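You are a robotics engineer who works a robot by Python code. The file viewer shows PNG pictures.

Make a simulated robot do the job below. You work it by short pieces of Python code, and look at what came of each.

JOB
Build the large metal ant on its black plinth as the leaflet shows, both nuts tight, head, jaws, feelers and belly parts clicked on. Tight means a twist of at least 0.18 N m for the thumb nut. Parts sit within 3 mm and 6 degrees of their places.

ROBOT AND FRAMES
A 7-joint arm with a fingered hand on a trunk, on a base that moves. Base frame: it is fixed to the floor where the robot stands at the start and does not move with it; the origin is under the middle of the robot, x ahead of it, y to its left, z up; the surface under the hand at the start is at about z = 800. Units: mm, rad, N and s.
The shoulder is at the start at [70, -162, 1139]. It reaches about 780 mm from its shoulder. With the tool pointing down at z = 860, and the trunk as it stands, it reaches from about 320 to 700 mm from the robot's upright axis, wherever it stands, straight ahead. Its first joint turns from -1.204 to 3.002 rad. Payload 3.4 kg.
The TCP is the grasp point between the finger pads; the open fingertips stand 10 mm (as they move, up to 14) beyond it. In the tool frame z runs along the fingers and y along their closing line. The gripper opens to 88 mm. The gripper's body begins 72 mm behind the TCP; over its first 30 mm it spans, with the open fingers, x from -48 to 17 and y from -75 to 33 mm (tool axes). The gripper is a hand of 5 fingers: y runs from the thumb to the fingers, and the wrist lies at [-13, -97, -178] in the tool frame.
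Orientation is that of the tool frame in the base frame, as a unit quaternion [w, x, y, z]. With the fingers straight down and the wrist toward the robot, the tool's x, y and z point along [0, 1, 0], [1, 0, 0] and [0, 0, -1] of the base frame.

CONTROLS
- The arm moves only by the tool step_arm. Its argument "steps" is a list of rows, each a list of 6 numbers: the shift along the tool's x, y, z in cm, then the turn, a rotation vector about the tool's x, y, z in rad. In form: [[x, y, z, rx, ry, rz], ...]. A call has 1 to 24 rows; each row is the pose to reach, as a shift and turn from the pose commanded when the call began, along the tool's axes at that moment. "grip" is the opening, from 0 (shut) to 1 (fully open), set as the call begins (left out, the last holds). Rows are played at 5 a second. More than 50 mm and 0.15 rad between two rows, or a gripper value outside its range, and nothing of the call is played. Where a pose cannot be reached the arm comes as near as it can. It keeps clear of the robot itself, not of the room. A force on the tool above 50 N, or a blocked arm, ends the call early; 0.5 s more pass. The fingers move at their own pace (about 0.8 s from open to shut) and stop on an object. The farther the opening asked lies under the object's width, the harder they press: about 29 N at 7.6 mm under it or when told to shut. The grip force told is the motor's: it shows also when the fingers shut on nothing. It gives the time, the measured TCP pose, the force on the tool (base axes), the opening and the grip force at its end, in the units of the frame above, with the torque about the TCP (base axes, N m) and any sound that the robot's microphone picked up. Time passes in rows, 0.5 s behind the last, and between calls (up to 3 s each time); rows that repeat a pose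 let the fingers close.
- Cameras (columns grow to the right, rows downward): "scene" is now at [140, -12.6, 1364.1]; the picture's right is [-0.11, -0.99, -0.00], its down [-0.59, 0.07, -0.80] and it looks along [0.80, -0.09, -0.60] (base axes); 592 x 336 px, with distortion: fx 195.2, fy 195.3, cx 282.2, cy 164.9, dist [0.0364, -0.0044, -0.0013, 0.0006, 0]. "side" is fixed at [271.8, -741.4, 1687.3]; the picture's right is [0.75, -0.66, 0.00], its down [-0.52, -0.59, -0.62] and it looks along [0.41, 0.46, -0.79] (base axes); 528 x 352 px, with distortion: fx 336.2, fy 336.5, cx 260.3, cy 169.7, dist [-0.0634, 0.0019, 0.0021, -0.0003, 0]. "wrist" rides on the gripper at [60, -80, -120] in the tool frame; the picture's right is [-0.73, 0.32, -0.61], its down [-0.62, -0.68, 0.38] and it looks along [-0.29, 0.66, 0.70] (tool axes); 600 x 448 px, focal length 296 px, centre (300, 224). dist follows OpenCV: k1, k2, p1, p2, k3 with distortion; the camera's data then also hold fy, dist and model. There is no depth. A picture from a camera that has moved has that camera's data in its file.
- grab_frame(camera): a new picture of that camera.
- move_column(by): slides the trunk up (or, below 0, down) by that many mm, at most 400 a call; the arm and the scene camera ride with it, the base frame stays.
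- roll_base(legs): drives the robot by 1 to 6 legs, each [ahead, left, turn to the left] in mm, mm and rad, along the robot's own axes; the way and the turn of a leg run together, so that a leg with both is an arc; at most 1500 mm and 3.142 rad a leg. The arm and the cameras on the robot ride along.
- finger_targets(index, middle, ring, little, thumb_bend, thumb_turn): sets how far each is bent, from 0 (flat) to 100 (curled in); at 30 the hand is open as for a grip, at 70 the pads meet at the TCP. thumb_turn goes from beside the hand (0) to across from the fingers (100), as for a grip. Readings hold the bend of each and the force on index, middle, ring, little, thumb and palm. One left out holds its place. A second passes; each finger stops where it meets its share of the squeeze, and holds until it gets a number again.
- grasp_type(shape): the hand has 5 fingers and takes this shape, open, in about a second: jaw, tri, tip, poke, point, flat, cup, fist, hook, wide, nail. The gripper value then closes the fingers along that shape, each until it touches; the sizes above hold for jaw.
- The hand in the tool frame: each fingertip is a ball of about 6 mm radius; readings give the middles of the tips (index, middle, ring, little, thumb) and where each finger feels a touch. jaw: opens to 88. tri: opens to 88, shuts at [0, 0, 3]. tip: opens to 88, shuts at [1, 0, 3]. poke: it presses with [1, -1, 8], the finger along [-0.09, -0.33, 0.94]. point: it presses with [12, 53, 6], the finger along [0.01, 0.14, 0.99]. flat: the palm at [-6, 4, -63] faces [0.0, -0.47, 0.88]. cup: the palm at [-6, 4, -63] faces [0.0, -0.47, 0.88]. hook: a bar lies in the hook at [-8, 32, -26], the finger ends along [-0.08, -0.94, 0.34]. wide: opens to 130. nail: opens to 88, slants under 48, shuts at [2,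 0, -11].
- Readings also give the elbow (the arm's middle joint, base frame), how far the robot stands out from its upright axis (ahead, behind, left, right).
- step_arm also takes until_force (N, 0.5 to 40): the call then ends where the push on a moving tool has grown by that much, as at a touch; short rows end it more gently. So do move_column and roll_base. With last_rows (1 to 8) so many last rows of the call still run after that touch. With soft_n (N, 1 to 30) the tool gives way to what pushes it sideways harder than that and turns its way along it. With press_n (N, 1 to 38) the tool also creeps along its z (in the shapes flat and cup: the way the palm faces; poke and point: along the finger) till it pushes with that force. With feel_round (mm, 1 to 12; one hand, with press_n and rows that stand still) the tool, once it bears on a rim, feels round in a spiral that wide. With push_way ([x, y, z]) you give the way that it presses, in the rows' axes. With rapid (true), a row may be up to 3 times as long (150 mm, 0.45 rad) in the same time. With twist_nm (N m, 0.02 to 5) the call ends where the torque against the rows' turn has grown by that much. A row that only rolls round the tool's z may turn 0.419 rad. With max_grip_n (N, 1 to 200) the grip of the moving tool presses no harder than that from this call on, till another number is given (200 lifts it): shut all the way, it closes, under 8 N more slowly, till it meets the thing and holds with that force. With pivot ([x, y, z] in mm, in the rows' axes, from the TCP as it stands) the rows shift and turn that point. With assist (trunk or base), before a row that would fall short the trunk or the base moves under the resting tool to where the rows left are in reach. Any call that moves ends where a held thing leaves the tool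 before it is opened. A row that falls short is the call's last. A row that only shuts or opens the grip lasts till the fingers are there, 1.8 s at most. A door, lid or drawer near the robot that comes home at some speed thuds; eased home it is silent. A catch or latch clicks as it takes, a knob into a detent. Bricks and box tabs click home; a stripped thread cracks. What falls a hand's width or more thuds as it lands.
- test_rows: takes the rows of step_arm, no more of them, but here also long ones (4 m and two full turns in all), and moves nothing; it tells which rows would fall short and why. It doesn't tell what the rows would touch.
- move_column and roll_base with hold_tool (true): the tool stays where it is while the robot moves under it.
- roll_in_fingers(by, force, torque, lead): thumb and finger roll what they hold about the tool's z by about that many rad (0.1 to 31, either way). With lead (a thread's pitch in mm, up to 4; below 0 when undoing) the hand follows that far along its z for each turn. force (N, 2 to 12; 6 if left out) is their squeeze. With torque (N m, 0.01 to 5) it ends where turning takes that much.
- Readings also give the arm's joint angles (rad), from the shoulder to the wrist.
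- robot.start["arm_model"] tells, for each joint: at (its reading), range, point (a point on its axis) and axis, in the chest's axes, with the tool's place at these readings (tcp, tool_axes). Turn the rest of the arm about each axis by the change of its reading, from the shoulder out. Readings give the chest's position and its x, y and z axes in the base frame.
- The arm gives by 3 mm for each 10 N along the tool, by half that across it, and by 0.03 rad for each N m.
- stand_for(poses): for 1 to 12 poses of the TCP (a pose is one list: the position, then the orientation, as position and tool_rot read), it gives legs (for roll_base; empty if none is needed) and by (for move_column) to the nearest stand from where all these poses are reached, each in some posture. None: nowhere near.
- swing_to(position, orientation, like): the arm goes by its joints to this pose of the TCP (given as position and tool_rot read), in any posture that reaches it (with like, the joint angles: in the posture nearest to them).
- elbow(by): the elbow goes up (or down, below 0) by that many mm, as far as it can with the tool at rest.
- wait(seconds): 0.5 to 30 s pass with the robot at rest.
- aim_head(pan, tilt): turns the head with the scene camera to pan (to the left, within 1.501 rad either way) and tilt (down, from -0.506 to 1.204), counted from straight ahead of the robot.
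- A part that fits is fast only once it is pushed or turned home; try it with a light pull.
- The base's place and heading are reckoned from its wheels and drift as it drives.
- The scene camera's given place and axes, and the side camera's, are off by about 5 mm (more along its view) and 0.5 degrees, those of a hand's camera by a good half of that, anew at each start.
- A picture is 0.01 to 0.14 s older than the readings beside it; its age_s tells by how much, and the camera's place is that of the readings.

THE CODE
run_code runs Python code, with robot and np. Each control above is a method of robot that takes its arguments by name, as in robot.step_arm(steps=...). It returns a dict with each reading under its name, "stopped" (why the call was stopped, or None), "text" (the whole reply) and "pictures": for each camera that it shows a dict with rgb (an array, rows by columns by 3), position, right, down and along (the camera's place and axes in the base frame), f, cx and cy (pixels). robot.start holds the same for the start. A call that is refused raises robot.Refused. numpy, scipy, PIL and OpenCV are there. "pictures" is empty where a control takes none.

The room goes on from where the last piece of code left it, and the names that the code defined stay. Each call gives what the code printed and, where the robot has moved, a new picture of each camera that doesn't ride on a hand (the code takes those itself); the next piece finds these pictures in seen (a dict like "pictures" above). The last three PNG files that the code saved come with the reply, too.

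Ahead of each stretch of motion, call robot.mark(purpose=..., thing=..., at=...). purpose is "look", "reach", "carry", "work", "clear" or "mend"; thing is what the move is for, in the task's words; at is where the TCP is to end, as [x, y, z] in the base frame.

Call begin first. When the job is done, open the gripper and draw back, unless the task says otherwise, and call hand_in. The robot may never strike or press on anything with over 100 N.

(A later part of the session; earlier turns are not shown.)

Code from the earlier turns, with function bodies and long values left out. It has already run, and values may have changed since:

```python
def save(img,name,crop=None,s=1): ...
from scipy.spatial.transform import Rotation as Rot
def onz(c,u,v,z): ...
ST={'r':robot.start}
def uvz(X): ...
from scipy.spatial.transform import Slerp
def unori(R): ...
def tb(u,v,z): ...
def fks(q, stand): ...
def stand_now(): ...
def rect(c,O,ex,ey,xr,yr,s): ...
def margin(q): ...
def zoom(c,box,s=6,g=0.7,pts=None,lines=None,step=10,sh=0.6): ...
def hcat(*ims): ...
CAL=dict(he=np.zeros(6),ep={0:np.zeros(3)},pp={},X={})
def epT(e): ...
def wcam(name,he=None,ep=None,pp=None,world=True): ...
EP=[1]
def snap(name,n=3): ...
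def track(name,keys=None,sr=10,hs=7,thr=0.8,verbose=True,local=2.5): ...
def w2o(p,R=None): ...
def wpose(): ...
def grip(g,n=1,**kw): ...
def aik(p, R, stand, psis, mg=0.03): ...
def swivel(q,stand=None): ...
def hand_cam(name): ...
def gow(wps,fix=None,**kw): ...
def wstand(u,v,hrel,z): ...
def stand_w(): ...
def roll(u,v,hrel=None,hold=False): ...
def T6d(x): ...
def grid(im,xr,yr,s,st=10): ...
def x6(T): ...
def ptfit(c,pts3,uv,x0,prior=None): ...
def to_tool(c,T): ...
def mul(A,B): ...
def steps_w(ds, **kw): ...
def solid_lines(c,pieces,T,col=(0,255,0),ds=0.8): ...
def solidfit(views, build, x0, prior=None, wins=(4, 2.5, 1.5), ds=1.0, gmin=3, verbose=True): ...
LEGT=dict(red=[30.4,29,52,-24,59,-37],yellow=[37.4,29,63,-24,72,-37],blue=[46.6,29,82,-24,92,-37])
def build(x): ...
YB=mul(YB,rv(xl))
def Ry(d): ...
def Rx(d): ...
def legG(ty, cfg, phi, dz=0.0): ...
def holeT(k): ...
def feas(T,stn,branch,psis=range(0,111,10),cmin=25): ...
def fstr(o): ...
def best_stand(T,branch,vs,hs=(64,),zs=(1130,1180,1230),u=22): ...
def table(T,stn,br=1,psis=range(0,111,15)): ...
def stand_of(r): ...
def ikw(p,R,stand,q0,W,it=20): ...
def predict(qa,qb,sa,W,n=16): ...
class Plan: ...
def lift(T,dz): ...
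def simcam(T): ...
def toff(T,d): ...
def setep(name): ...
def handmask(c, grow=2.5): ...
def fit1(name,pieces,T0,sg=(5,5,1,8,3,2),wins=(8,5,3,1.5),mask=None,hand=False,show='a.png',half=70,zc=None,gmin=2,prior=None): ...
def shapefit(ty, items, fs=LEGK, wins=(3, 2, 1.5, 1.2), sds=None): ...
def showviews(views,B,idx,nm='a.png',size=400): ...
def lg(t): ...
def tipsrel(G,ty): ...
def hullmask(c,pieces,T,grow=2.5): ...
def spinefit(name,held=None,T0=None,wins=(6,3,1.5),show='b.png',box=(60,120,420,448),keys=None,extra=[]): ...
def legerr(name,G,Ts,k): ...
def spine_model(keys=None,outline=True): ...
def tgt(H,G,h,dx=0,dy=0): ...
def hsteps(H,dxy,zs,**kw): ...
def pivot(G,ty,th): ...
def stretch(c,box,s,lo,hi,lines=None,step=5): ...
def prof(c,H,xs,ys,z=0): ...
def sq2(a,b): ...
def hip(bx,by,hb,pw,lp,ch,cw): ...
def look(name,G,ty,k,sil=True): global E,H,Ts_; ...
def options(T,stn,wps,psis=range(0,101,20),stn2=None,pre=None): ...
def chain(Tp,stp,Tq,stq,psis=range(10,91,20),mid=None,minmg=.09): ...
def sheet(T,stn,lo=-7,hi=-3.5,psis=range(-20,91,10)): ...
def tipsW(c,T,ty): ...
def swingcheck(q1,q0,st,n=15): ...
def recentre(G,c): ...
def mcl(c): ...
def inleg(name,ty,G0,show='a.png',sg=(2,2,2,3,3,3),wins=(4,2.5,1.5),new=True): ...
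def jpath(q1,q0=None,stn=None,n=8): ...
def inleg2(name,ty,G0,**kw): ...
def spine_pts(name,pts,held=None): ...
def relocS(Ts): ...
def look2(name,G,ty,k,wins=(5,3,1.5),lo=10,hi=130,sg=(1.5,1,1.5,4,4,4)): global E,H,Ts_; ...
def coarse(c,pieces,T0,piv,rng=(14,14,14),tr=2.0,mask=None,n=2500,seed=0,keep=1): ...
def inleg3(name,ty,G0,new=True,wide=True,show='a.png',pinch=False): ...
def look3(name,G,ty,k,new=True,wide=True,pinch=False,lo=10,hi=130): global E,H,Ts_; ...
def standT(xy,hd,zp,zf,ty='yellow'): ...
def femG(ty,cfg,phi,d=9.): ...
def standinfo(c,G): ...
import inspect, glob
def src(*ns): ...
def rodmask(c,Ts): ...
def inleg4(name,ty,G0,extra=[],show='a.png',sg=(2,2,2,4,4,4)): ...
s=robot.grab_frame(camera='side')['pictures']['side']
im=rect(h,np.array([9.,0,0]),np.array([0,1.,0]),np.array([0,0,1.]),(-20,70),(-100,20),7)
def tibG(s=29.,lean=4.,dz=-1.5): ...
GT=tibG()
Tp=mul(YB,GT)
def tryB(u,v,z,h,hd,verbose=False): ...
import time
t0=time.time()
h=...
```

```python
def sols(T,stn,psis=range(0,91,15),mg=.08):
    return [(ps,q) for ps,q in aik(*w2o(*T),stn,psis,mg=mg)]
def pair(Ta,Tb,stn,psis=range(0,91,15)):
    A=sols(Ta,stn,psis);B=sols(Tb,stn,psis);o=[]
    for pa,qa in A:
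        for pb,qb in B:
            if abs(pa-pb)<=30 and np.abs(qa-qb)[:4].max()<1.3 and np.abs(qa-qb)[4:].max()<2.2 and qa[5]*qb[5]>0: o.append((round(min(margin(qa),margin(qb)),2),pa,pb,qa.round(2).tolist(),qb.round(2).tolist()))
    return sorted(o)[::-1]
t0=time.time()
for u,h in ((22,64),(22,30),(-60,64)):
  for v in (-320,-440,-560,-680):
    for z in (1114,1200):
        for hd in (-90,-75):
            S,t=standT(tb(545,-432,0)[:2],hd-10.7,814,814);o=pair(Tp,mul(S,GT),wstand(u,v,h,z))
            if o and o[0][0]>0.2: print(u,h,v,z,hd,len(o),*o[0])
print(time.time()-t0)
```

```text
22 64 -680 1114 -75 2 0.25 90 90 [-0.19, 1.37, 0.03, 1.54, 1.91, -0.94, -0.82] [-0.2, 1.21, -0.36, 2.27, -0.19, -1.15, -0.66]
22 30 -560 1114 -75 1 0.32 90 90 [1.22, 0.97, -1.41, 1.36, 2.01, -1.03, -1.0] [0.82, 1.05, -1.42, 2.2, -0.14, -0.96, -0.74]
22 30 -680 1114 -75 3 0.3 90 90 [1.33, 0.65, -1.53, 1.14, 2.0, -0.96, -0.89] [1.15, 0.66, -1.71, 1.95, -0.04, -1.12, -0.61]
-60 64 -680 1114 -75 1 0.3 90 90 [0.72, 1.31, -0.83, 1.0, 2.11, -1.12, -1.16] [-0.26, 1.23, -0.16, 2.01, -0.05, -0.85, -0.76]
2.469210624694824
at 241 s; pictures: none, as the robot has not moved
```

```python
t0=time.time();res=[]
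for u in (22,-40,-100,-160):
  for v in (-320,-400,-480,-560,-640):
    for z in (1060,1114,1170,1230):
        stn=wstand(u,v,64,z);A=sols(Tp,stn,range(0,106,15))
        if not A: continue
        for hd in (-75,-90,-105):
            S,t=standT(tb(545,-432,0)[:2],hd-10.7,814,814);B=sols(mul(S,GT),stn,range(0,106,15));o=[]
            for pa,qa in A:
                for pb,qb in B:
                    if abs(pa-pb)<=30 and np.abs(qa-qb)[:4].max()<1.4 and np.abs(qa-qb)[4:].max()<2.9 and qa[5]*qb[5]>0: o.append((round(min(margin(qa),margin(qb)),2),pa,pb,qa.round(2).tolist(),qb.round(2).tolist()))
            if o: b=max(o);res.append((b[0],u,v,z,hd,*b[1:]))
for a in sorted(res)[::-1][:30]: print(*a)
print(time.time()-t0)
```

```text
0.56 22 -640 1230 -75 75 105 [-0.06, 1.31, -0.42, 1.32, 2.19, -0.72, -1.25] [-0.46, 0.77, -0.13, 1.95, -0.51, -0.75, -0.8]
0.48 -40 -640 1230 -75 75 105 [0.47, 1.23, -0.91, 0.87, 2.37, -0.93, -1.49] [-0.39, 0.8, -0.04, 1.78, -0.36, -0.58, -0.9]
0.48 -40 -640 1170 -75 75 105 [0.44, 1.38, -0.83, 1.08, 2.33, -0.93, -1.34] [-0.47, 0.87, 0.1, 1.98, -0.14, -0.71, -1.05]
0.46 22 -560 1230 -90 75 105 [-0.66, 1.23, 0.2, 1.34, 2.2, -0.83, -1.4] [-0.64, 0.65, -0.0, 2.05, -0.62, -0.92, -0.7]
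0.42 -40 -640 1230 -90 75 105 [0.47, 1.23, -0.91, 0.87, 2.37, -0.93, -1.49] [-0.22, 0.85, -0.3, 1.81, -0.44, -1.0, -0.63]
0.41 22 -560 1230 -75 90 105 [-0.57, 1.09, 0.32, 1.34, 1.94, -0.98, -1.29] [-0.74, 0.53, 0.26, 2.0, -0.37, -0.45, -1.12]
0.39 -40 -560 1230 -75 75 105 [-0.04, 1.27, -0.37, 0.9, 2.36, -1.02, -1.6] [-0.65, 0.63, 0.31, 1.82, -0.15, -0.36, -1.23]
0.39 -40 -560 1230 -90 75 105 [-0.04, 1.27, -0.37, 0.9, 2.36, -1.02, -1.6] [-0.57, 0.7, 0.1, 1.9, -0.47, -0.78, -0.77]
0.39 -40 -560 1170 -75 75 105 [-0.47, 1.38, 0.09, 1.1, 2.34, -1.03, -1.46] [-0.74, 0.68, 0.45, 2.02, 0.07, -0.51, -1.37]
0.39 -40 -560 1170 -90 75 105 [-0.47, 1.38, 0.09, 1.1, 2.34, -1.03, -1.46] [-0.66, 0.76, 0.24, 2.1, -0.29, -0.9, -0.91]
0.38 -40 -640 1114 -75 75 105 [0.55, 1.5, -0.89, 1.2, 2.33, -0.97, -1.23] [-0.54, 0.94, 0.25, 2.13, 0.03, -0.83, -1.13]
0.35 22 -640 1170 -75 90 105 [-0.38, 1.25, 0.16, 1.48, 1.9, -0.92, -0.99] [-0.53, 0.84, 0.01, 2.16, -0.31, -0.87, -0.94]
0.3 22 -480 1230 -75 90 105 [-0.77, 1.0, 0.57, 1.27, 1.97, -1.12, -1.48] [-0.84, 0.28, 0.57, 1.96, 0.61, -0.23, -2.21]
0.3 22 -480 1230 -90 90 105 [-0.77, 1.0, 0.57, 1.27, 1.97, -1.12, -1.48] [-0.84, 0.33, 0.38, 2.06, -0.49, -0.52, -1.02]
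0.3 22 -480 1230 -105 90 105 [-0.77, 1.0, 0.57, 1.27, 1.97, -1.12, -1.48] [-0.76, 0.51, 0.12, 2.1, -0.68, -1.04, -0.64]
0.3 22 -560 1170 -75 90 105 [-0.8, 1.14, 0.6, 1.49, 1.95, -1.03, -1.16] [-0.82, 0.57, 0.38, 2.21, -0.13, -0.59, -1.27]
0.3 -40 -640 1170 -90 90 105 [0.16, 1.27, -0.33, 1.08, 2.06, -1.05, -1.23] [-0.27, 0.93, -0.18, 2.01, -0.29, -1.12, -0.75]
0.29 -40 -560 1114 -75 0 30 [-0.86, 2.08, -0.64, 1.22, -2.38, -1.05, -2.26] [-0.14, 1.82, -0.99, 2.18, -0.64, -1.0, 0.32]
0.27 -40 -480 1114 -75 0 15 [-0.67, 1.95, -0.87, 1.14, -2.48, -1.15, -2.31] [0.16, 1.9, -1.51, 2.14, -0.94, -1.02, 0.57]
0.27 -40 -640 1060 -75 75 105 [-0.29, 1.61, 0.01, 1.27, 2.36, -1.02, -1.16] [-0.59, 1.02, 0.41, 2.24, 0.2, -0.95, -1.17]
0.25 -40 -480 1170 -75 75 105 [-0.86, 1.29, 0.5, 1.02, 2.35, -1.16, -1.62] [-0.87, 0.48, 0.7, 1.99, 0.68, -0.36, -2.06]
0.25 -40 -480 1170 -90 75 105 [-0.86, 1.29, 0.5, 1.02, 2.35, -1.16, -1.62] [-0.85, 0.52, 0.55, 2.11, -0.12, -0.62, -1.19]
0.25 -40 -480 1170 -105 75 105 [-0.86, 1.29, 0.5, 1.02, 2.35, -1.16, -1.62] [-0.77, 0.64, 0.35, 2.17, -0.37, -1.05, -0.81]
0.24 22 -560 1170 -90 90 105 [-0.8, 1.14, 0.6, 1.49, 1.95, -1.03, -1.16] [-0.72, 0.71, 0.12, 2.27, -0.45, -1.04, -0.84]
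0.24 -40 -480 1230 -75 75 105 [-0.37, 1.23, -0.01, 0.79, 2.36, -1.17, -1.76] [-0.77, 0.46, 0.58, 1.79, 0.78, -0.21, -2.26]
0.24 -40 -480 1230 -90 75 105 [-0.37, 1.23, -0.01, 0.79, 2.36, -1.17, -1.76] [-0.76, 0.48, 0.43, 1.91, -0.35, -0.48, -1.04]
0.24 -40 -480 1230 -105 75 105 [-0.37, 1.23, -0.01, 0.79, 2.36, -1.17, -1.76] [-0.69, 0.59, 0.22, 1.96, -0.53, -0.93, -0.69]
0.24 -40 -480 1114 -90 0 30 [-0.67, 1.95, -0.87, 1.14, -2.48, -1.15, -2.31] [0.5, 1.83, -1.67, 2.27, -0.55, -1.15, 0.27]
0.23 -40 -560 1114 -90 90 105 [-0.69, 1.32, 0.58, 1.22, 2.09, -1.19, -1.25] [-0.72, 0.82, 0.39, 2.26, -0.12, -1.02, -0.99]
0.22 -40 -560 1060 -75 75 90 [1.33, 1.74, -1.62, 1.29, 2.38, -1.11, -1.29] [2.0, 2.19, -2.33, 2.29, 0.18, -0.69, -1.07]
4.41530179977417
at 241 s; pictures: none, as the robot has not moved
```

```python
def jwps(q0,q1,stn,n=8,dz=0):
    Re,te=epT(CAL['ep'][EP[0]]);out=[]
    for t in np.linspace(0,1,n+1)[1:]:
        o,T,R,_=fks(q0+(np.array(q1)-q0)*t,stn);out.append((Re@T+te+[0,0,dz*np.sin(np.pi*t)],Re@R))
    return out
def lowest(T):
    hb=np.array([[-13,-97,-178,52],[-13,-70,-142,45],[-13,-45,-110,38],[12,24,-65,10],[-38,20,-70,10],[10,16,-31,8],[60,-80,-120,20],[0,-30,-45,14]],float);return round(float(((hb[:,:3]@T[1].T+T[0])[:,2]-hb[:,3]).min()))
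q0=np.array(ST['r']['joint angles'])
def chainB(u,v,z,hd,sv=-432,verbose=True):
    P=Plan(q0,stand_now());P.stand(v,z,u=u) if verbose else setattr(P,'stn',wstand(u,v,64,z))
    P.go([(Tp[0]+[0,0,50],Tp[1]),Tp],quiet=not verbose);m1=P.o[:,2].min()*P.o[:,0].all()
    S,t=standT(tb(545,sv,0)[:2],hd-10.7,814,814);Tq=mul(S,GT);Th=(Tq[0]+[0,0,50],Tq[1])
    P.go([(Tp[0]+[0,0,70],Tp[1])],quiet=not verbose)
    B=[q for ps,q in sols(Th,P.stn,range(0,46,15)) if q[5]<0 and q[4]+q[6]>-2.5 and q[2]<0]
    if not B: print(u,v,z,hd,'none');return
    qb=max(B,key=margin);W=jwps(P.q,qb,P.stn)
    if verbose:
        for w in W: print('   ',uvz(w[0]).round(),w[1][:,2].round(2),w[1][:,1].round(2),lowest(w))
    P.go(W+[Tq],quiet=not verbose);print(u,v,z,hd,'pick mg %.2f'%m1,'ok',P.o[:,0].all(),'mg %.2f'%P.o[:,2].min(),P.q,round(swivel(P.q)))
    return P
t0=time.time()
for a in ((-40,-480,1114,-80),(-40,-540,1114,-80),(-70,-500,1090,-80),(-70,-440,1080,-85),(-40,-500,1140,-75)): chainB(*a,verbose=False)
P=chainB(-50,-500,1114,-78)
print(time.time()-t0)
```

```text
-40 -480 1114 -80 pick mg 0.26 ok True mg 0.18 [ 0.02  1.89 -1.38  2.19 -0.81 -1.11  0.53] 14
-40 -540 1114 -80 pick mg 0.32 ok True mg 0.21 [-0.05  1.81 -1.09  2.22 -0.58 -1.08  0.3 ] 30
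-70 -500 1090 -80 pick mg 0.17 ok True mg 0.10 [-0.09  1.97 -1.19  2.15 -0.73 -1.01  0.58] 17
-70 -440 1080 -85 pick mg 0.07 ok True mg 0.02 [ 0.27  2.02 -1.58  2.17 -0.81 -0.98  0.6 ] 17
-40 -500 1140 -75 pick mg 0.24 ok True mg 0.26 [-0.12  1.8  -1.24  2.09 -0.88 -1.07  0.54] 15
stand    ok clr  80 mg 0.35 |q6| 0.81 [-0.21  2.09 -0.89  1.35 -2.39 -0.81 -2.66] psi 22 clr 362 [ 642. -422.  935.] [ 95.   7. -28.]
go       ok clr 363 mg 0.27 |q6| 0.81 [-0.67  1.93 -0.75  1.1  -2.59 -1.11 -2.21] psi 7 clr 434 [ 582. -501.  827.] [87.  1.  4.]
go       ok clr 421 mg 0.20 |q6| 1.12 [-0.5   2.09 -0.98  1.18 -2.52 -1.21 -2.19] psi 2 clr 421 [ 582. -501.  897.] [87.  1.  4.]
    [ 558. -462.  905.] [-0.28  0.29 -0.91] [0.48 0.87 0.13] 928
    [ 546. -428.  922.] [-0.38  0.61 -0.7 ] [0.81 0.59 0.07] 935
    [ 547. -405.  942.] [-0.32  0.87 -0.37] [ 0.95  0.27 -0.17] 921
    [ 558. -396.  958.] [-0.08  1.   -0.03] [ 0.87  0.06 -0.49] 907
    [ 572. -402.  963.] [0.27 0.93 0.24] [ 0.62  0.02 -0.78] 899
    [ 580. -421.  953.] [0.64 0.69 0.34] [ 0.31  0.16 -0.94] 897
    [ 574. -446.  929.] [0.91 0.33 0.23] [ 0.07  0.43 -0.9 ] 878
    [ 549. -472.  896.] [ 1.   -0.03 -0.05] [-0.02  0.71 -0.7 ] 863
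go       ok clr 380 mg 0.19 |q6| 1.02 [-0.03  1.88 -1.27  2.15 -0.79 -1.05  0.52] psi 18 clr 387 [ 549. -472.  846.] [ 91. -45. -86.]
-50 -500 1114 -78 pick mg 0.27 ok True mg 0.19 [-0.03  1.88 -1.27  2.15 -0.79 -1.05  0.52] 18
3.873570442199707
at 241 s; pictures: none, as the robot has not moved
```

```python
robot.mark(purpose='reach',thing='second yellow-knee leg',at=[float(a) for a in Tp[0]])
r=roll(-50,-500)
r=gow([(Tp[0]+[0,0,55],Tp[1])],grip=0.31)
c=snap('Y22');save(zoom(c,(0,0,600,448),1.8,step=50,lines=solid_lines(c,lg('yellow'),YB)),'a.png')
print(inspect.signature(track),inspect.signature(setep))
```

```text
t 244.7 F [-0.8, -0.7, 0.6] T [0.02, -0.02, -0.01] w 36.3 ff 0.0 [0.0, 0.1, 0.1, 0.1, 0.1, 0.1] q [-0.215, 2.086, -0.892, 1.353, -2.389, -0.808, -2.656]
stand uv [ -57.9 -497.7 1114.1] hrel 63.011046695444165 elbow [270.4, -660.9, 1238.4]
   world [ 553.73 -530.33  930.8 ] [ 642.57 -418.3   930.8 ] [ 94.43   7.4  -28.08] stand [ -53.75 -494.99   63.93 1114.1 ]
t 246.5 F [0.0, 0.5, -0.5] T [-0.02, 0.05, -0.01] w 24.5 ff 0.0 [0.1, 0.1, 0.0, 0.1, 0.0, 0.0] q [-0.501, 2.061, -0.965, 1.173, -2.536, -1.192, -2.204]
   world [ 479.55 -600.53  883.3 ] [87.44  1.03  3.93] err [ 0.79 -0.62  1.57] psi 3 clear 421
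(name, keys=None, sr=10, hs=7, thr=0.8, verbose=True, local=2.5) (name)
at 247 s; pictures: scene, side, a.png
```

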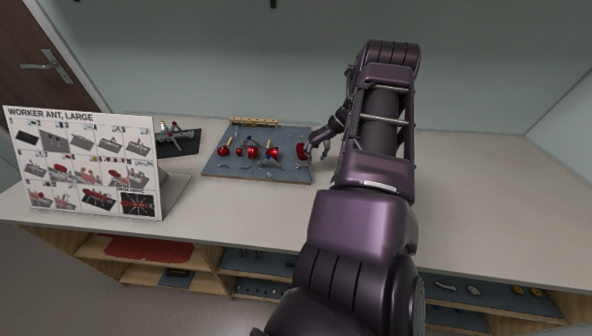

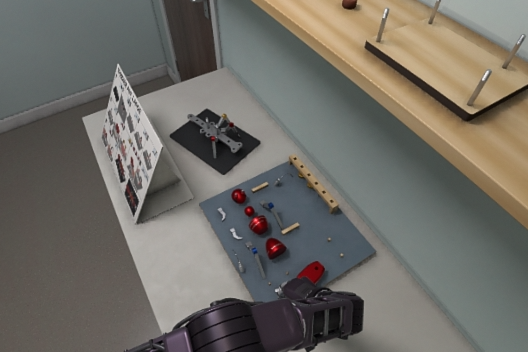

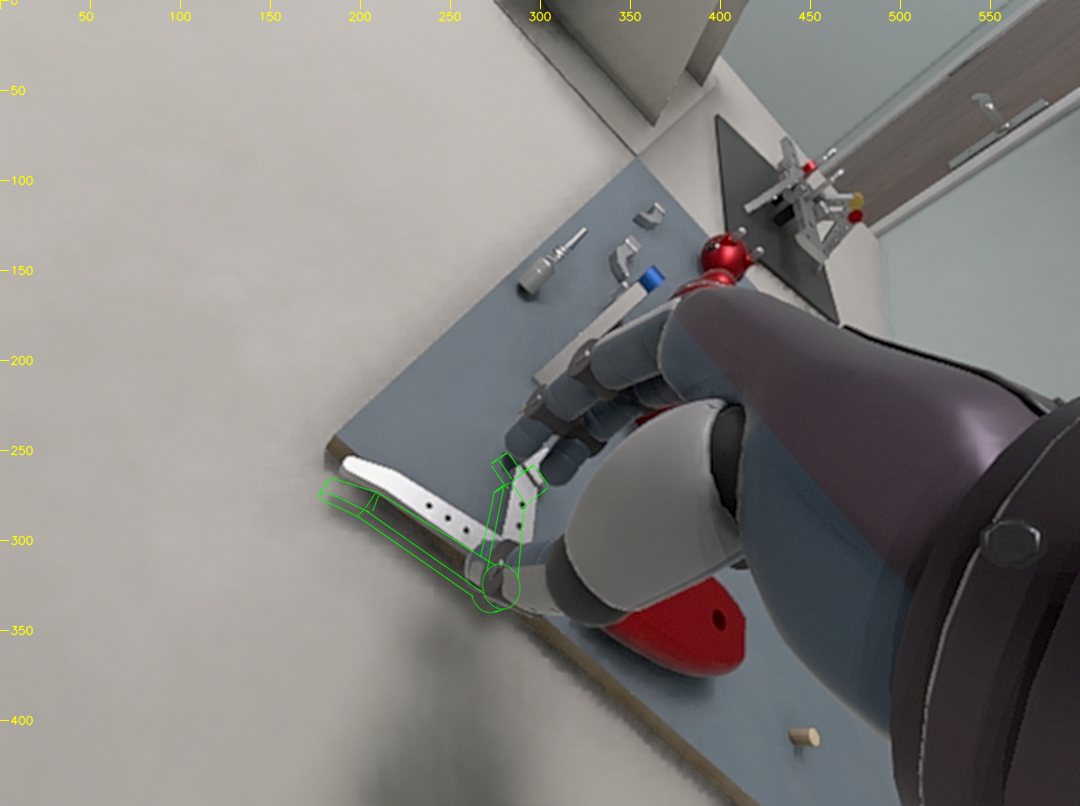

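```python
src('track','setep','reloc')
print({k:uvz(v).round(1).tolist() for k,v in CAL['X'].items()})
save(zoom(c,(165,190,345,350),6,step=10),'a.png')
```

```text
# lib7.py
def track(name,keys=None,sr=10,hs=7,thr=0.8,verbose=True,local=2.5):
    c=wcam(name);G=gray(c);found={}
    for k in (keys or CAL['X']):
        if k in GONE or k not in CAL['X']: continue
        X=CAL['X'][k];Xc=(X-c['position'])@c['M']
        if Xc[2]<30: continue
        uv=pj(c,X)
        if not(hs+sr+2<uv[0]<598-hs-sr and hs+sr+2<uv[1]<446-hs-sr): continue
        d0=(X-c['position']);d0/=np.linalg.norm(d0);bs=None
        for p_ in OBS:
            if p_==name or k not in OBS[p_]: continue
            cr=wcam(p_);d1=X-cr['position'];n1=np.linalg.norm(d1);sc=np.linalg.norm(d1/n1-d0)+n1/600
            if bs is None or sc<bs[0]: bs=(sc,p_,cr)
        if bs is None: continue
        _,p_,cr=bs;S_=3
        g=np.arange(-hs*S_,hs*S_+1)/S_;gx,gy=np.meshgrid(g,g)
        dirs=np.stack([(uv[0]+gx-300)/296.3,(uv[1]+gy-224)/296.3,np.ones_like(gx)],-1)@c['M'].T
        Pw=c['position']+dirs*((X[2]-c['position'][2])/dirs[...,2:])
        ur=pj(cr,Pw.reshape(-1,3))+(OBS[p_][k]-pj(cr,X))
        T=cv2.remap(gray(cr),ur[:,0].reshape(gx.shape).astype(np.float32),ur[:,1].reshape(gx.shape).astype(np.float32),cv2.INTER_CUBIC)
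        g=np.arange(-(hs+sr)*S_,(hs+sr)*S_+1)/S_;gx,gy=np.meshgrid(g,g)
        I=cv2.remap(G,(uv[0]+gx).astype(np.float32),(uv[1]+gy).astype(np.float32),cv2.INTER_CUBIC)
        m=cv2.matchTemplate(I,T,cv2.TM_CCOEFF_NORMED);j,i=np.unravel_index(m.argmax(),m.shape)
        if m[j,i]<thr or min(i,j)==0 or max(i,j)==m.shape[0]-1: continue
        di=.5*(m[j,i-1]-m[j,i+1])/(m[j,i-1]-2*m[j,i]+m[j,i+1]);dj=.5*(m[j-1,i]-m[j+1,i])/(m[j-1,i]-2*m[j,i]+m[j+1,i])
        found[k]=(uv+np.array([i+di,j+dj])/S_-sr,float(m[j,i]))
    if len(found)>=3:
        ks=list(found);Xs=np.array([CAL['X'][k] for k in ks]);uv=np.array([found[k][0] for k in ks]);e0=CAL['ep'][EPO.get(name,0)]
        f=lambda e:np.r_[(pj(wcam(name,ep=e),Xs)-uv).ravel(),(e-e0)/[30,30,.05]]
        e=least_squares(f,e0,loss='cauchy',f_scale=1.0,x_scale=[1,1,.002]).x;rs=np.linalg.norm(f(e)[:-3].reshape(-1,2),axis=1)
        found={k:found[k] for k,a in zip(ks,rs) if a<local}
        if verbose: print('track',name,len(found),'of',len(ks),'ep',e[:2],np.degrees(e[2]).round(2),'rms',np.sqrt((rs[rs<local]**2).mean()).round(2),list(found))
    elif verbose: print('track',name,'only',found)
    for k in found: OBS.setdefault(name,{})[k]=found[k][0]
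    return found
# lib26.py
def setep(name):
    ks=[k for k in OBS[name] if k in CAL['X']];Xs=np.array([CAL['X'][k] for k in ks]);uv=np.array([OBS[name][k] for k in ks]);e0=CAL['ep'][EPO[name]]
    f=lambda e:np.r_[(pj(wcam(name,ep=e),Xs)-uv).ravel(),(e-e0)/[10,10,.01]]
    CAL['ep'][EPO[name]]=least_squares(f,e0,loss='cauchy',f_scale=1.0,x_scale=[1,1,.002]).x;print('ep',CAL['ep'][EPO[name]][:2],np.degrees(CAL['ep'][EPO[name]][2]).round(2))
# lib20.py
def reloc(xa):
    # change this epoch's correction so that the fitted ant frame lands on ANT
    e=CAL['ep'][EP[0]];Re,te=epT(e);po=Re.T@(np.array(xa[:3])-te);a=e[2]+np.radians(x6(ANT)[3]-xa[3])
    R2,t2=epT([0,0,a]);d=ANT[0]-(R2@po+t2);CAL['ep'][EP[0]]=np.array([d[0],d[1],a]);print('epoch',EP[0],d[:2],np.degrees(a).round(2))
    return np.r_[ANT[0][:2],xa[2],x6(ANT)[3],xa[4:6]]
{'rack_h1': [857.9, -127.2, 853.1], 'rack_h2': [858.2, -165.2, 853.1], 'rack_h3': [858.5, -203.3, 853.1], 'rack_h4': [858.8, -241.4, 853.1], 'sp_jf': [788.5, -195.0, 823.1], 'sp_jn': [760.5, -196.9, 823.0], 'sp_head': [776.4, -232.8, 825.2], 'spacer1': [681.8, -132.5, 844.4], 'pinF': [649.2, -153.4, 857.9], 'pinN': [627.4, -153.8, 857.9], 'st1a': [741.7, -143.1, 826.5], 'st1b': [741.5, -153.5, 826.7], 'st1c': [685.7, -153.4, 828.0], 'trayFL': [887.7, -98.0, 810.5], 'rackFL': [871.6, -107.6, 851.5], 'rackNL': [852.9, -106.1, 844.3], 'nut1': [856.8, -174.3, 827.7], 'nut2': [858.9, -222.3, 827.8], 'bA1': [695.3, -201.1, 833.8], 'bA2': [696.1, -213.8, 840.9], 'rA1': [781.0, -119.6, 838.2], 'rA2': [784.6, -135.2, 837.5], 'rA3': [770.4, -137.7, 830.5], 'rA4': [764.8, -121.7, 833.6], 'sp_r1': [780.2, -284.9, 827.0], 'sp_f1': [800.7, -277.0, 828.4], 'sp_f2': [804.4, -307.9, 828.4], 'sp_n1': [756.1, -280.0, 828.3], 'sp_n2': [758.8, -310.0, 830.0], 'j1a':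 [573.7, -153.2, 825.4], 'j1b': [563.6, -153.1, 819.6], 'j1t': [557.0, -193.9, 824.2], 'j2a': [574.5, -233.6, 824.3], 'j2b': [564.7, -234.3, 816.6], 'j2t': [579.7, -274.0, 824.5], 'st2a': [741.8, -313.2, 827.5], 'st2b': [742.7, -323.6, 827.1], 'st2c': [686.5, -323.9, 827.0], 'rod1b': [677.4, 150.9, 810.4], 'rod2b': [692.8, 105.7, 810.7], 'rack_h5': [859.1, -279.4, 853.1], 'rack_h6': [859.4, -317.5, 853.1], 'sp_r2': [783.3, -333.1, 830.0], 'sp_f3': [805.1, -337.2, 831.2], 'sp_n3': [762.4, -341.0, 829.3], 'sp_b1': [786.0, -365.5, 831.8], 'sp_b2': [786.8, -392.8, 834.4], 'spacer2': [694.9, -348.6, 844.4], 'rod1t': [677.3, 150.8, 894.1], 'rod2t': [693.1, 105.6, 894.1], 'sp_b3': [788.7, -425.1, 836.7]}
at 247 s; pictures: a.png
```

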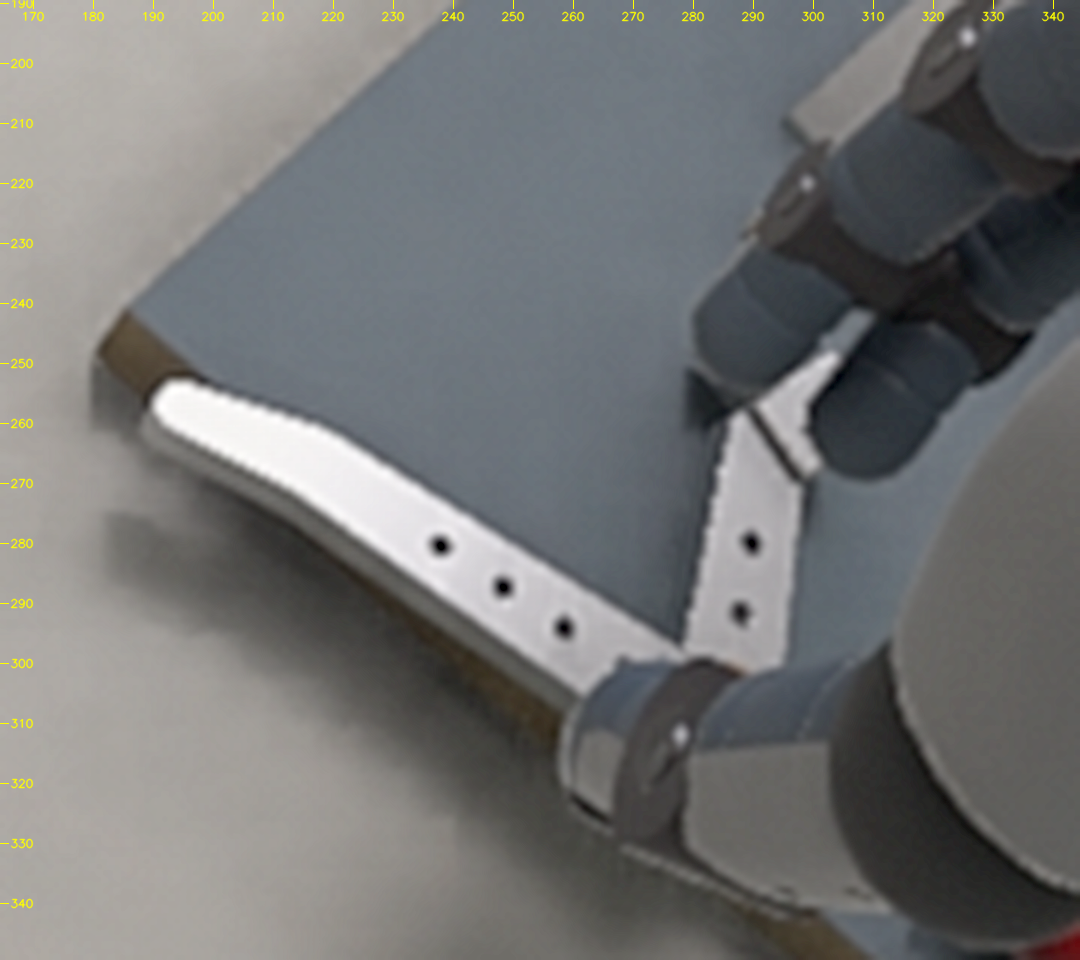

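```python
x0=x6(YB)
x=ptfit(c,[(70,-4,-36.4),(60.1,-4,-23),(7.9,-4,5.5),(33.3,-4,18.5)],np.array([(191.5,256),(215,265.5),(294,263),(279,298)]),x0,lambda x:[(x[2]-821.7)/.5,x[4]/2,(x[5]+90)/2])
YB2=fit1('Y22',lg('yellow'),T6d(x),sg=(3,3,.7,3,3,3),wins=(3,2,1.5),mask=handmask(c,1))
K=np.array([LEGT['yellow'][0],0,LEGT['yellow'][1]])
print('hip',uvz(YB2[0]),'knee',uvz(YB2[0]+YB2[1]@K),'foot',uvz(YB2[0]+YB2[1]@[70,0,-36.4]))
for px in ((186,241),(238,190),(352,88),(310,345),(420,440),(296,210),(293,162)): print(px,uvz(onz(c,*px,814)).round(1))
print(uvz(onz(c,186,241,810)),uvz(onz(c,181,248,801)),uvz(onz(c,181,248,805)),uvz(onz(c,180,260,801)))
```

```text
ptfit [ 500.86 -543.46  822.96 -118.69    4.57  -86.99] rms 1.2486169527239537
solidfit n [306] median 0.24 
  x [ 500.01 -543.76  824.34 -118.47    4.82  -86.86] 
  sd [0.27 0.31 0.45 0.34 0.7  0.87]
hip [ 592.28 -441.47  824.34] knee [ 609.32 -485.21  822.9 ] foot [ 536.43 -496.65  816.47]
(186, 241) [ 526.1 -488.1  814. ]
(238, 190) [ 523.8 -421.4  814. ]
(352, 88) [523.4 -93.3 814. ]
(310, 345) [ 644.9 -484.9  814. ]
(420, 440) [ 771.6 -483.3  814. ]
(296, 210) [ 573.4 -389.6  814. ]
(293, 162) [ 539.9 -340.8  814. ]
[ 525.76 -485.97  810.  ] [ 526.2  -487.85  801.  ] [ 526.55 -489.86  805.  ] [ 531.86 -495.13  801.  ]
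at 247 s; pictures: a.png
```

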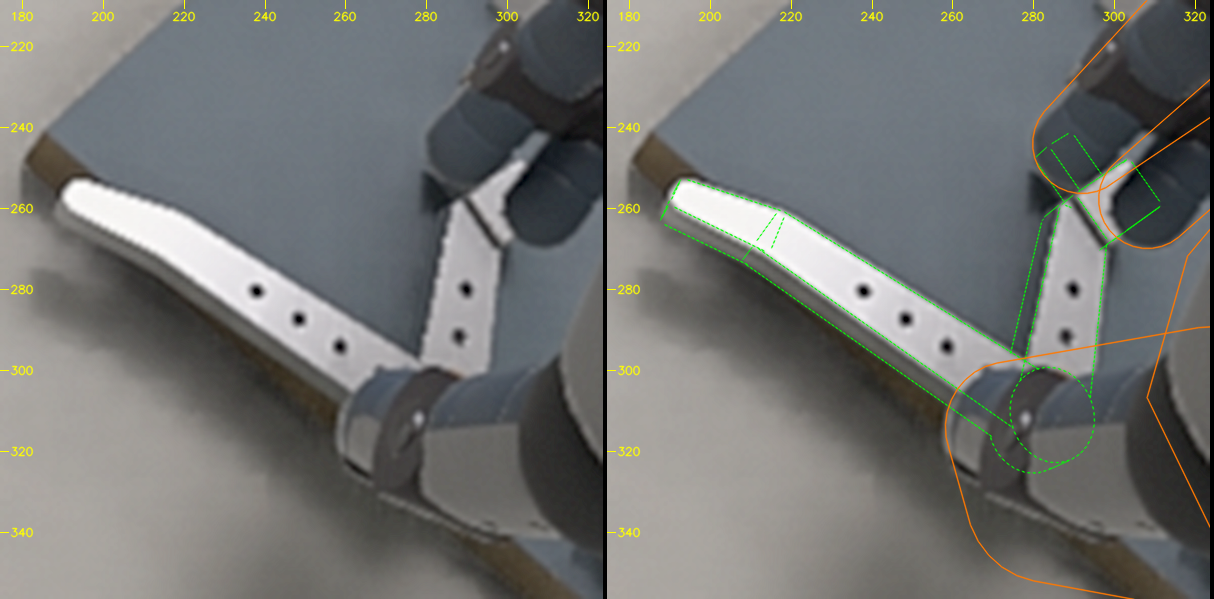

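```python
print(c['r']['fingertips'])
YB=(YB2[0]+[0,0,-1.2],YB2[1])
Lflat=T6d(np.r_[YB[0],x6(YB)[3],0,-90]);GT=tibG(29,4,0)
Tp=mul(Lflat,GT);Tp=(np.r_[Tp[0][:2],823.5],Tp[1]);print(uvz(Tp[0]),unori(Tp[1]))
for t in np.array(c['r']['fingertips'])[[0,1,4]]:
    X=Tp[0]+Tp[1]@t;print(uvz(X).round(1),(YB[1].T@(X-YB[0])).round(1))
print(YB[0]+YB[1]@[48.3,0,3.2])
p,R=wpose();print(Tp[0]-p)
```

```text
[[6.3, 20.2, 3.3], [-6.7, 20.1, 3.6], [-21.4, -5.4, -46.9], [-30.4, -7.6, -51.8], [-0.3, -20.7, 3.3]]
[ 580.76 -488.46  823.5 ] [85.77 -0.    4.  ]
[ 572.  -469.1  820.6] [ 32.6  -0.8 -10.8]
[ 584.9 -467.8  819.4] [27.5  1.4  0.9]
[ 583.2 -509.   820.2] [67.1 -2.  12.1]
[ 479.87 -587.61  819.26]
[  0.42  12.73 -59.8 ]
at 247 s; pictures: none, as the robot has not moved
```

```python
r=gow([(Tp[0]+[0,0,20],Tp[1])],v=20)
c=snap('Y23')
YB3=fit1('Y23',lg('yellow'),YB,sg=(3,3,1,3,3,3),wins=(4,3,2,1.5),mask=handmask(c,1))
v2=[(wcam(n),handmask(wcam(n),1)) for n in ('Y22','Y23')];x0=x6(YB3)
x=solidfit(v2,lambda x:[(lg('yellow'),(x[:3]+x[6:9],T6d(x)[1])),(lg('yellow'),T6d(x))],np.r_[x0,0,0,0],lambda x:np.r_[(x[:6]-x0)/5,x[6:]/.6],wins=(3,2,1.5),gmin=2)
YB=T6d(x[:6]);print('hip',uvz(YB[0]),'knee',uvz(YB[0]+YB[1]@K),'foot',uvz(YB[0]+YB[1]@[70,0,-36.4]),'grip',uvz(YB[0]+YB[1]@[48.3,0,3.2]))
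```

```text
t 248.1 F [0.6, 0.1, 0.3] T [0.02, 0.03, 0.0] w 24.5 ff 0.1 [0.1, 0.0, 0.0, 0.1, 0.0, 0.1] q [-0.668, 2.026, -0.831, 1.175, -2.482, -1.108, -2.222]
   world [ 479.86 -588.62  843.  ] [85.76 -0.08  4.24] err [-0.12 -0.83 -0.5 ] psi 1 clear 417
solidfit n [208] median 0.16 
  x [ 499.38 -544.6   825.24 -118.42    5.86  -87.03] 
  sd [0.38 0.28 0.58 0.46 0.75 1.11]
solidfit n [296, 208] median 0.14 
  x [ 498.87 -544.86  826.25 -117.95    6.02  -88.47    0.31    0.66    0.33] 
  sd [0.3  0.23 0.51 0.31 0.52 0.82 0.18 0.22 0.4 ]
hip [ 591.36 -442.77  826.25] knee [ 608.87 -486.24  823.21] foot [ 536.   -498.36  817.93] grip [ 580.17 -489.6   821.27]
at 248 s; pictures: scene, side, a.png
```

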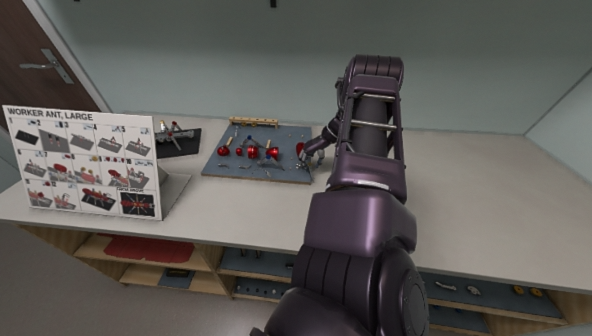

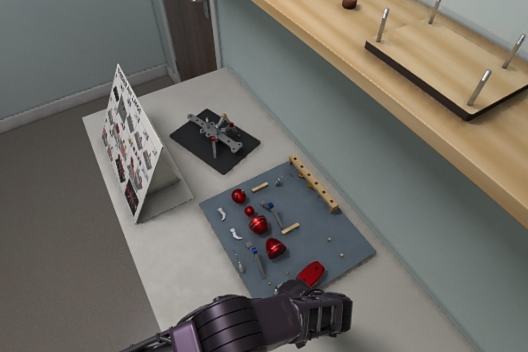

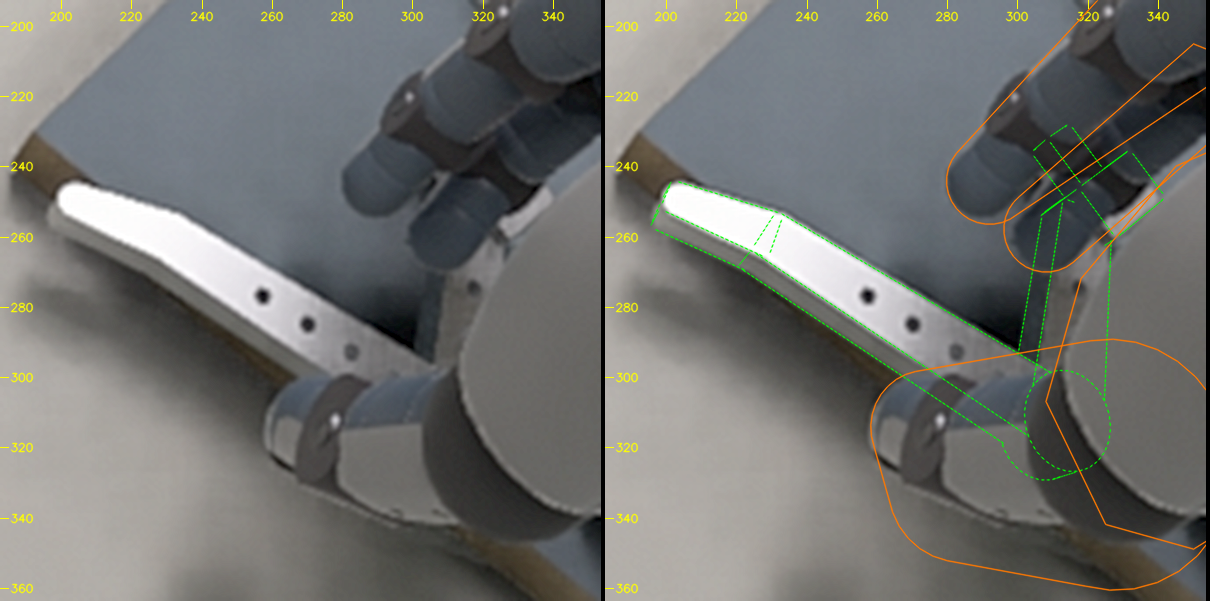

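```python
p,R=wpose();g=YB[0]+YB[1]@[48.3,0,3.2];d=np.r_[g[:2]-R[:2,2]*3,824.2]-p;print(d)
r=steps_w([d*[1,1,.3],d*[1,1,.6],d*[1,1,.85],d],until_force=4)
r=grip(0,5,max_grip_n=14)
c=snap('Y24');G=recentre(to_tool(c,YB),c);save(zoom(c,(200,180,400,360),5,lines=solid_lines(c,lg('yellow'),YB)),'a.png');print(r['touch'])
```

```text
[ -0.45  -0.19 -18.8 ]
t 249.4 F [-0.2, 1.4, 3.0] T [0.05, -0.01, -0.02] w 24.6 ff 0.1 [0.0, 2.7, 0.1, 0.0, 0.0, 0.0] q [-0.716, 1.984, -0.766, 1.154, -2.501, -1.082, -2.227]
   > touch: [-, [-11.5, 17.3, 10.3], -, -, -]
   moved [ -0.21   0.5  -18.  ] world [ 479.65 -588.13  825.  ] [85.75  0.04  4.25] clear 420
t 252.7 F [-2.0, -1.2, 1.9] T [0.06, -0.02, -0.04] w 0.2 ff 13.8 [0.0, 5.9, 0.0, 0.1, 12.2, 0.0] q [-0.723, 1.981, -0.757, 1.147, -2.505, -1.082, -2.222]
   > mean force: [-0.17, 0.17, 1.96]
   > touch: [-, [-5.5, -1.6, 6.0], -, -, [-2.0, -8.1, 4.8]]
   tips [[7.3, -4.8, 1.1], [-7.5, 2.1, 0.8], [-20.6, -3.8, -55.0], [-31.4, -3.9, -59.1], [-0.9, -7.5, 2.2]]
[None, [-5.5, -1.6, 6.0], None, None, [-2.0, -8.1, 4.8]]
at 253 s; pictures: scene, side, a.png
```

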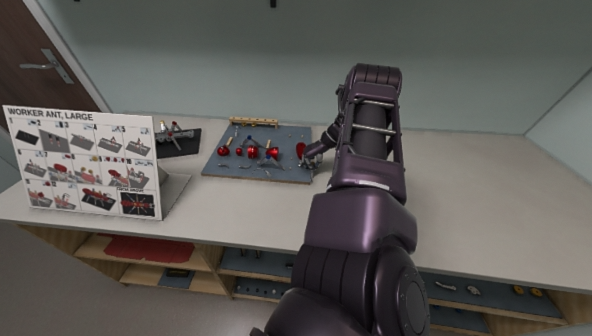

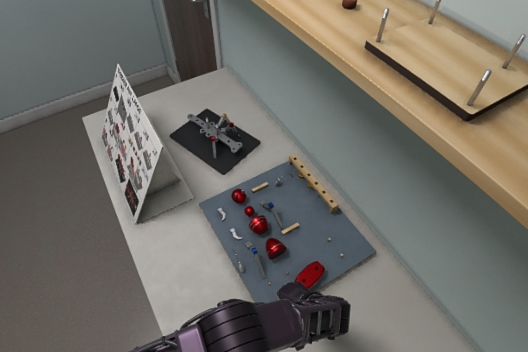

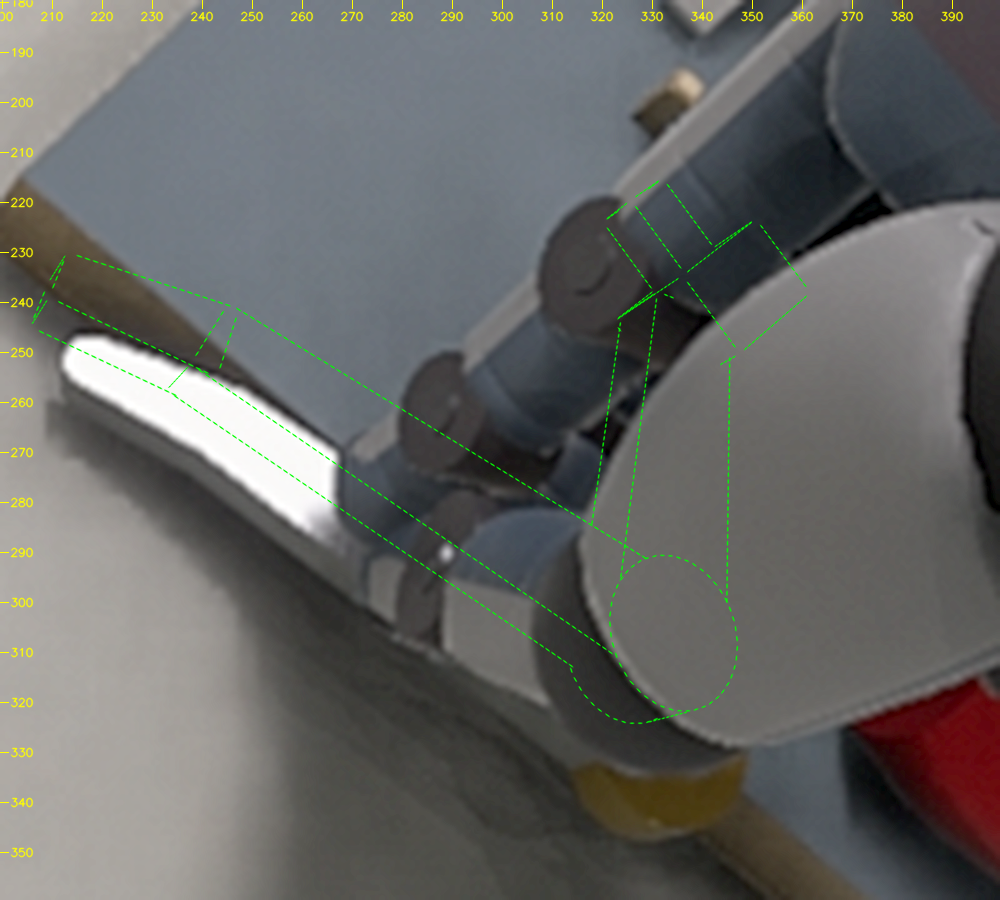

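```python
x0=x6(YB)
x=ptfit(c,[(70,-4,-36.4),(60.1,-4,-23),(36.4+8.2*.7,0,29.6+8.2*.7)],np.array([(214,251),(242,262),(333,343)]),x0,lambda x:[(x[2]-823)/3,x[4]/15,(x[5]+90)/15,(x[3]-x0[3])/5])
Yn=fit1('Y24',lg('yellow'),T6d(x),sg=(3,3,4,4,10,10),wins=(4,3,2,1.5),mask=handmask(c,1))
def repY(Y): print('hip',uvz(Y[0]).round(1),'knee',uvz(Y[0]+Y[1]@K).round(1),'foot',uvz(Y[0]+Y[1]@[70,0,-36.4]).round(1),'grip',uvz(Y[0]+Y[1]@[48.3,0,3.2]).round(1))
repY(Yn);print([uvz(c['tp']+c['tR']@t).round(1) for t in np.array(c['r']['fingertips'])[[0,1,4]]])
s=robot.grab_frame(camera='scene')['pictures']['scene']
save(hcat(zoom(c,(150,130,450,400),2.5,step=50),zoom(s,(275,130,345,195),10)),'b.png')
for px in ((204,215),(266,271),(346,332),(372,358)): print(px,uvz(onz(c,*px,814)).round(1),uvz(onz(c,*px,816)).round(1))
```

```text
ptfit [ 510.5  -556.28  825.39 -128.4     9.6   -69.68] rms 0.34755058881463163
solidfit n [114] median 0.17 
  x [ 508.82 -555.61  829.45 -126.06   16.61  -79.22] 
  sd [0.48 1.37 2.68 0.89 1.64 2.89]
hip [ 603.1 -451.5  829.4] knee [ 613.8 -496.9  824.3] foot [ 542.9 -495.   802.9] grip [ 586.1 -494.8  816.2]
[array([ 574. , -494.3,  823.9]), array([ 587.9, -485.8,  823.1]), array([ 582.4, -496.1,  822.2])]
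(204, 215) [ 526. -488.  814.] [ 526.2 -489.3  816. ]
(266, 271) [ 570.  -489.3  814. ] [ 569.5 -490.5  816. ]
(346, 332) [ 629.9 -485.3  814. ] [ 628.5 -486.6  816. ]
(372, 358) [ 652.6 -487.1  814. ] [ 650.9 -488.4  816. ]
at 253 s; pictures: a.png, b.png
```

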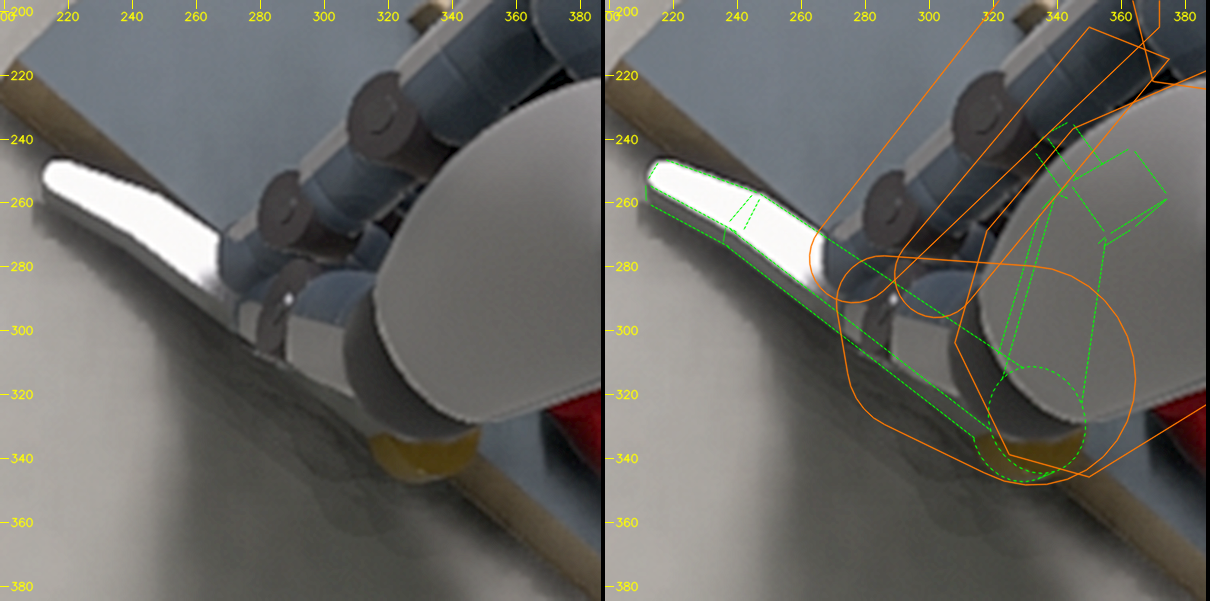

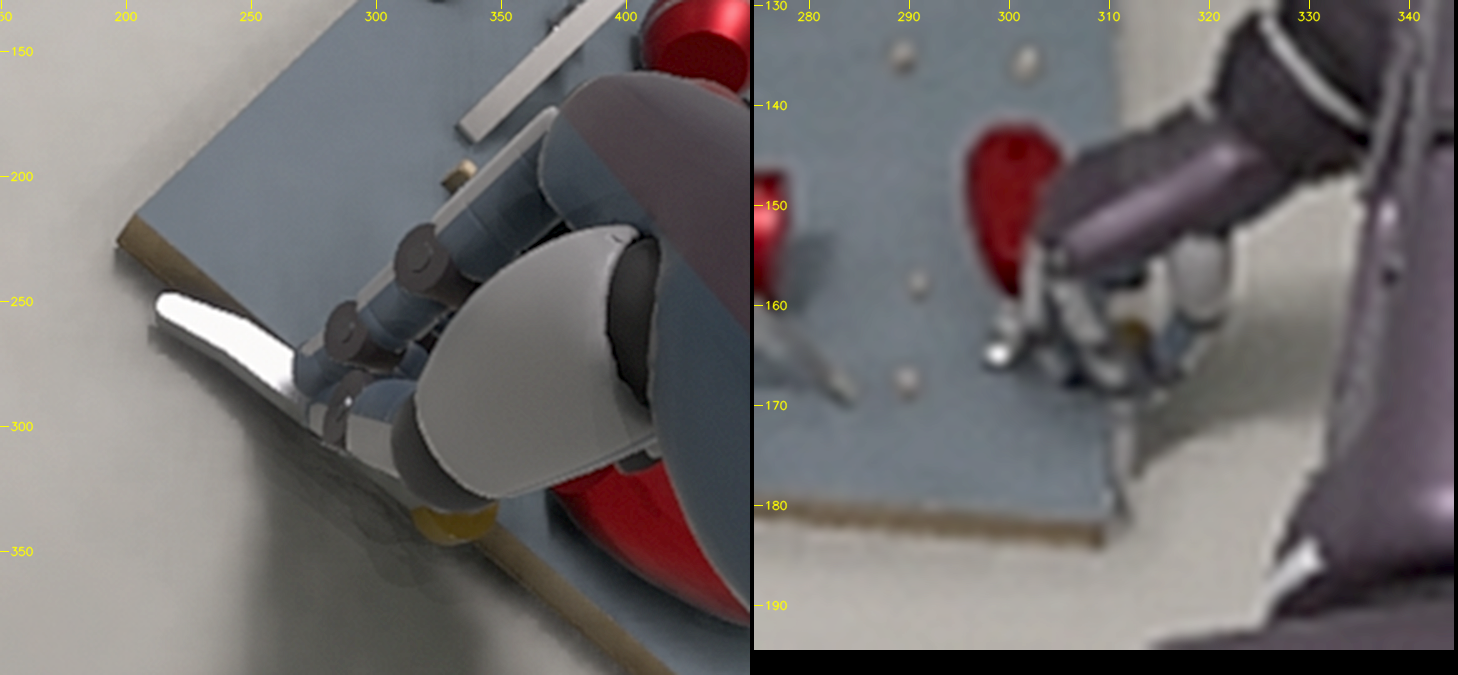

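```python
p,R=wpose();robot.mark(purpose='mend',thing='second yellow-knee leg',at=[float(a) for a in p+[0,0,35]])
r=steps_w([[0,0,2],[0,0,5],[0,0,9]]);print(r['touch'])
c=snap('Y25');save(zoom(c,(170,170,410,380),4.2,step=20),'a.png')
```

```text
t 253.7 F [0.7, -0.8, -0.7] T [-0.03, -0.01, -0.02] w 0.2 ff 14.1 [0.0, 5.6, 0.0, 0.0, 9.4, 0.1] q [-0.693, 2.002, -0.792, 1.161, -2.494, -1.091, -2.222]
   > touch: [-, [-7.2, -0.7, 7.0], -, -, [-3.4, -7.6, 4.6]]
   moved [0.29 0.6  8.4 ] world [ 480.24 -587.42  832.9 ] [85.75  0.04  4.25] clear 418
[None, [-7.2, -0.7, 7.0], None, None, [-3.4, -7.6, 4.6]]
at 254 s; pictures: scene, side, a.png
```

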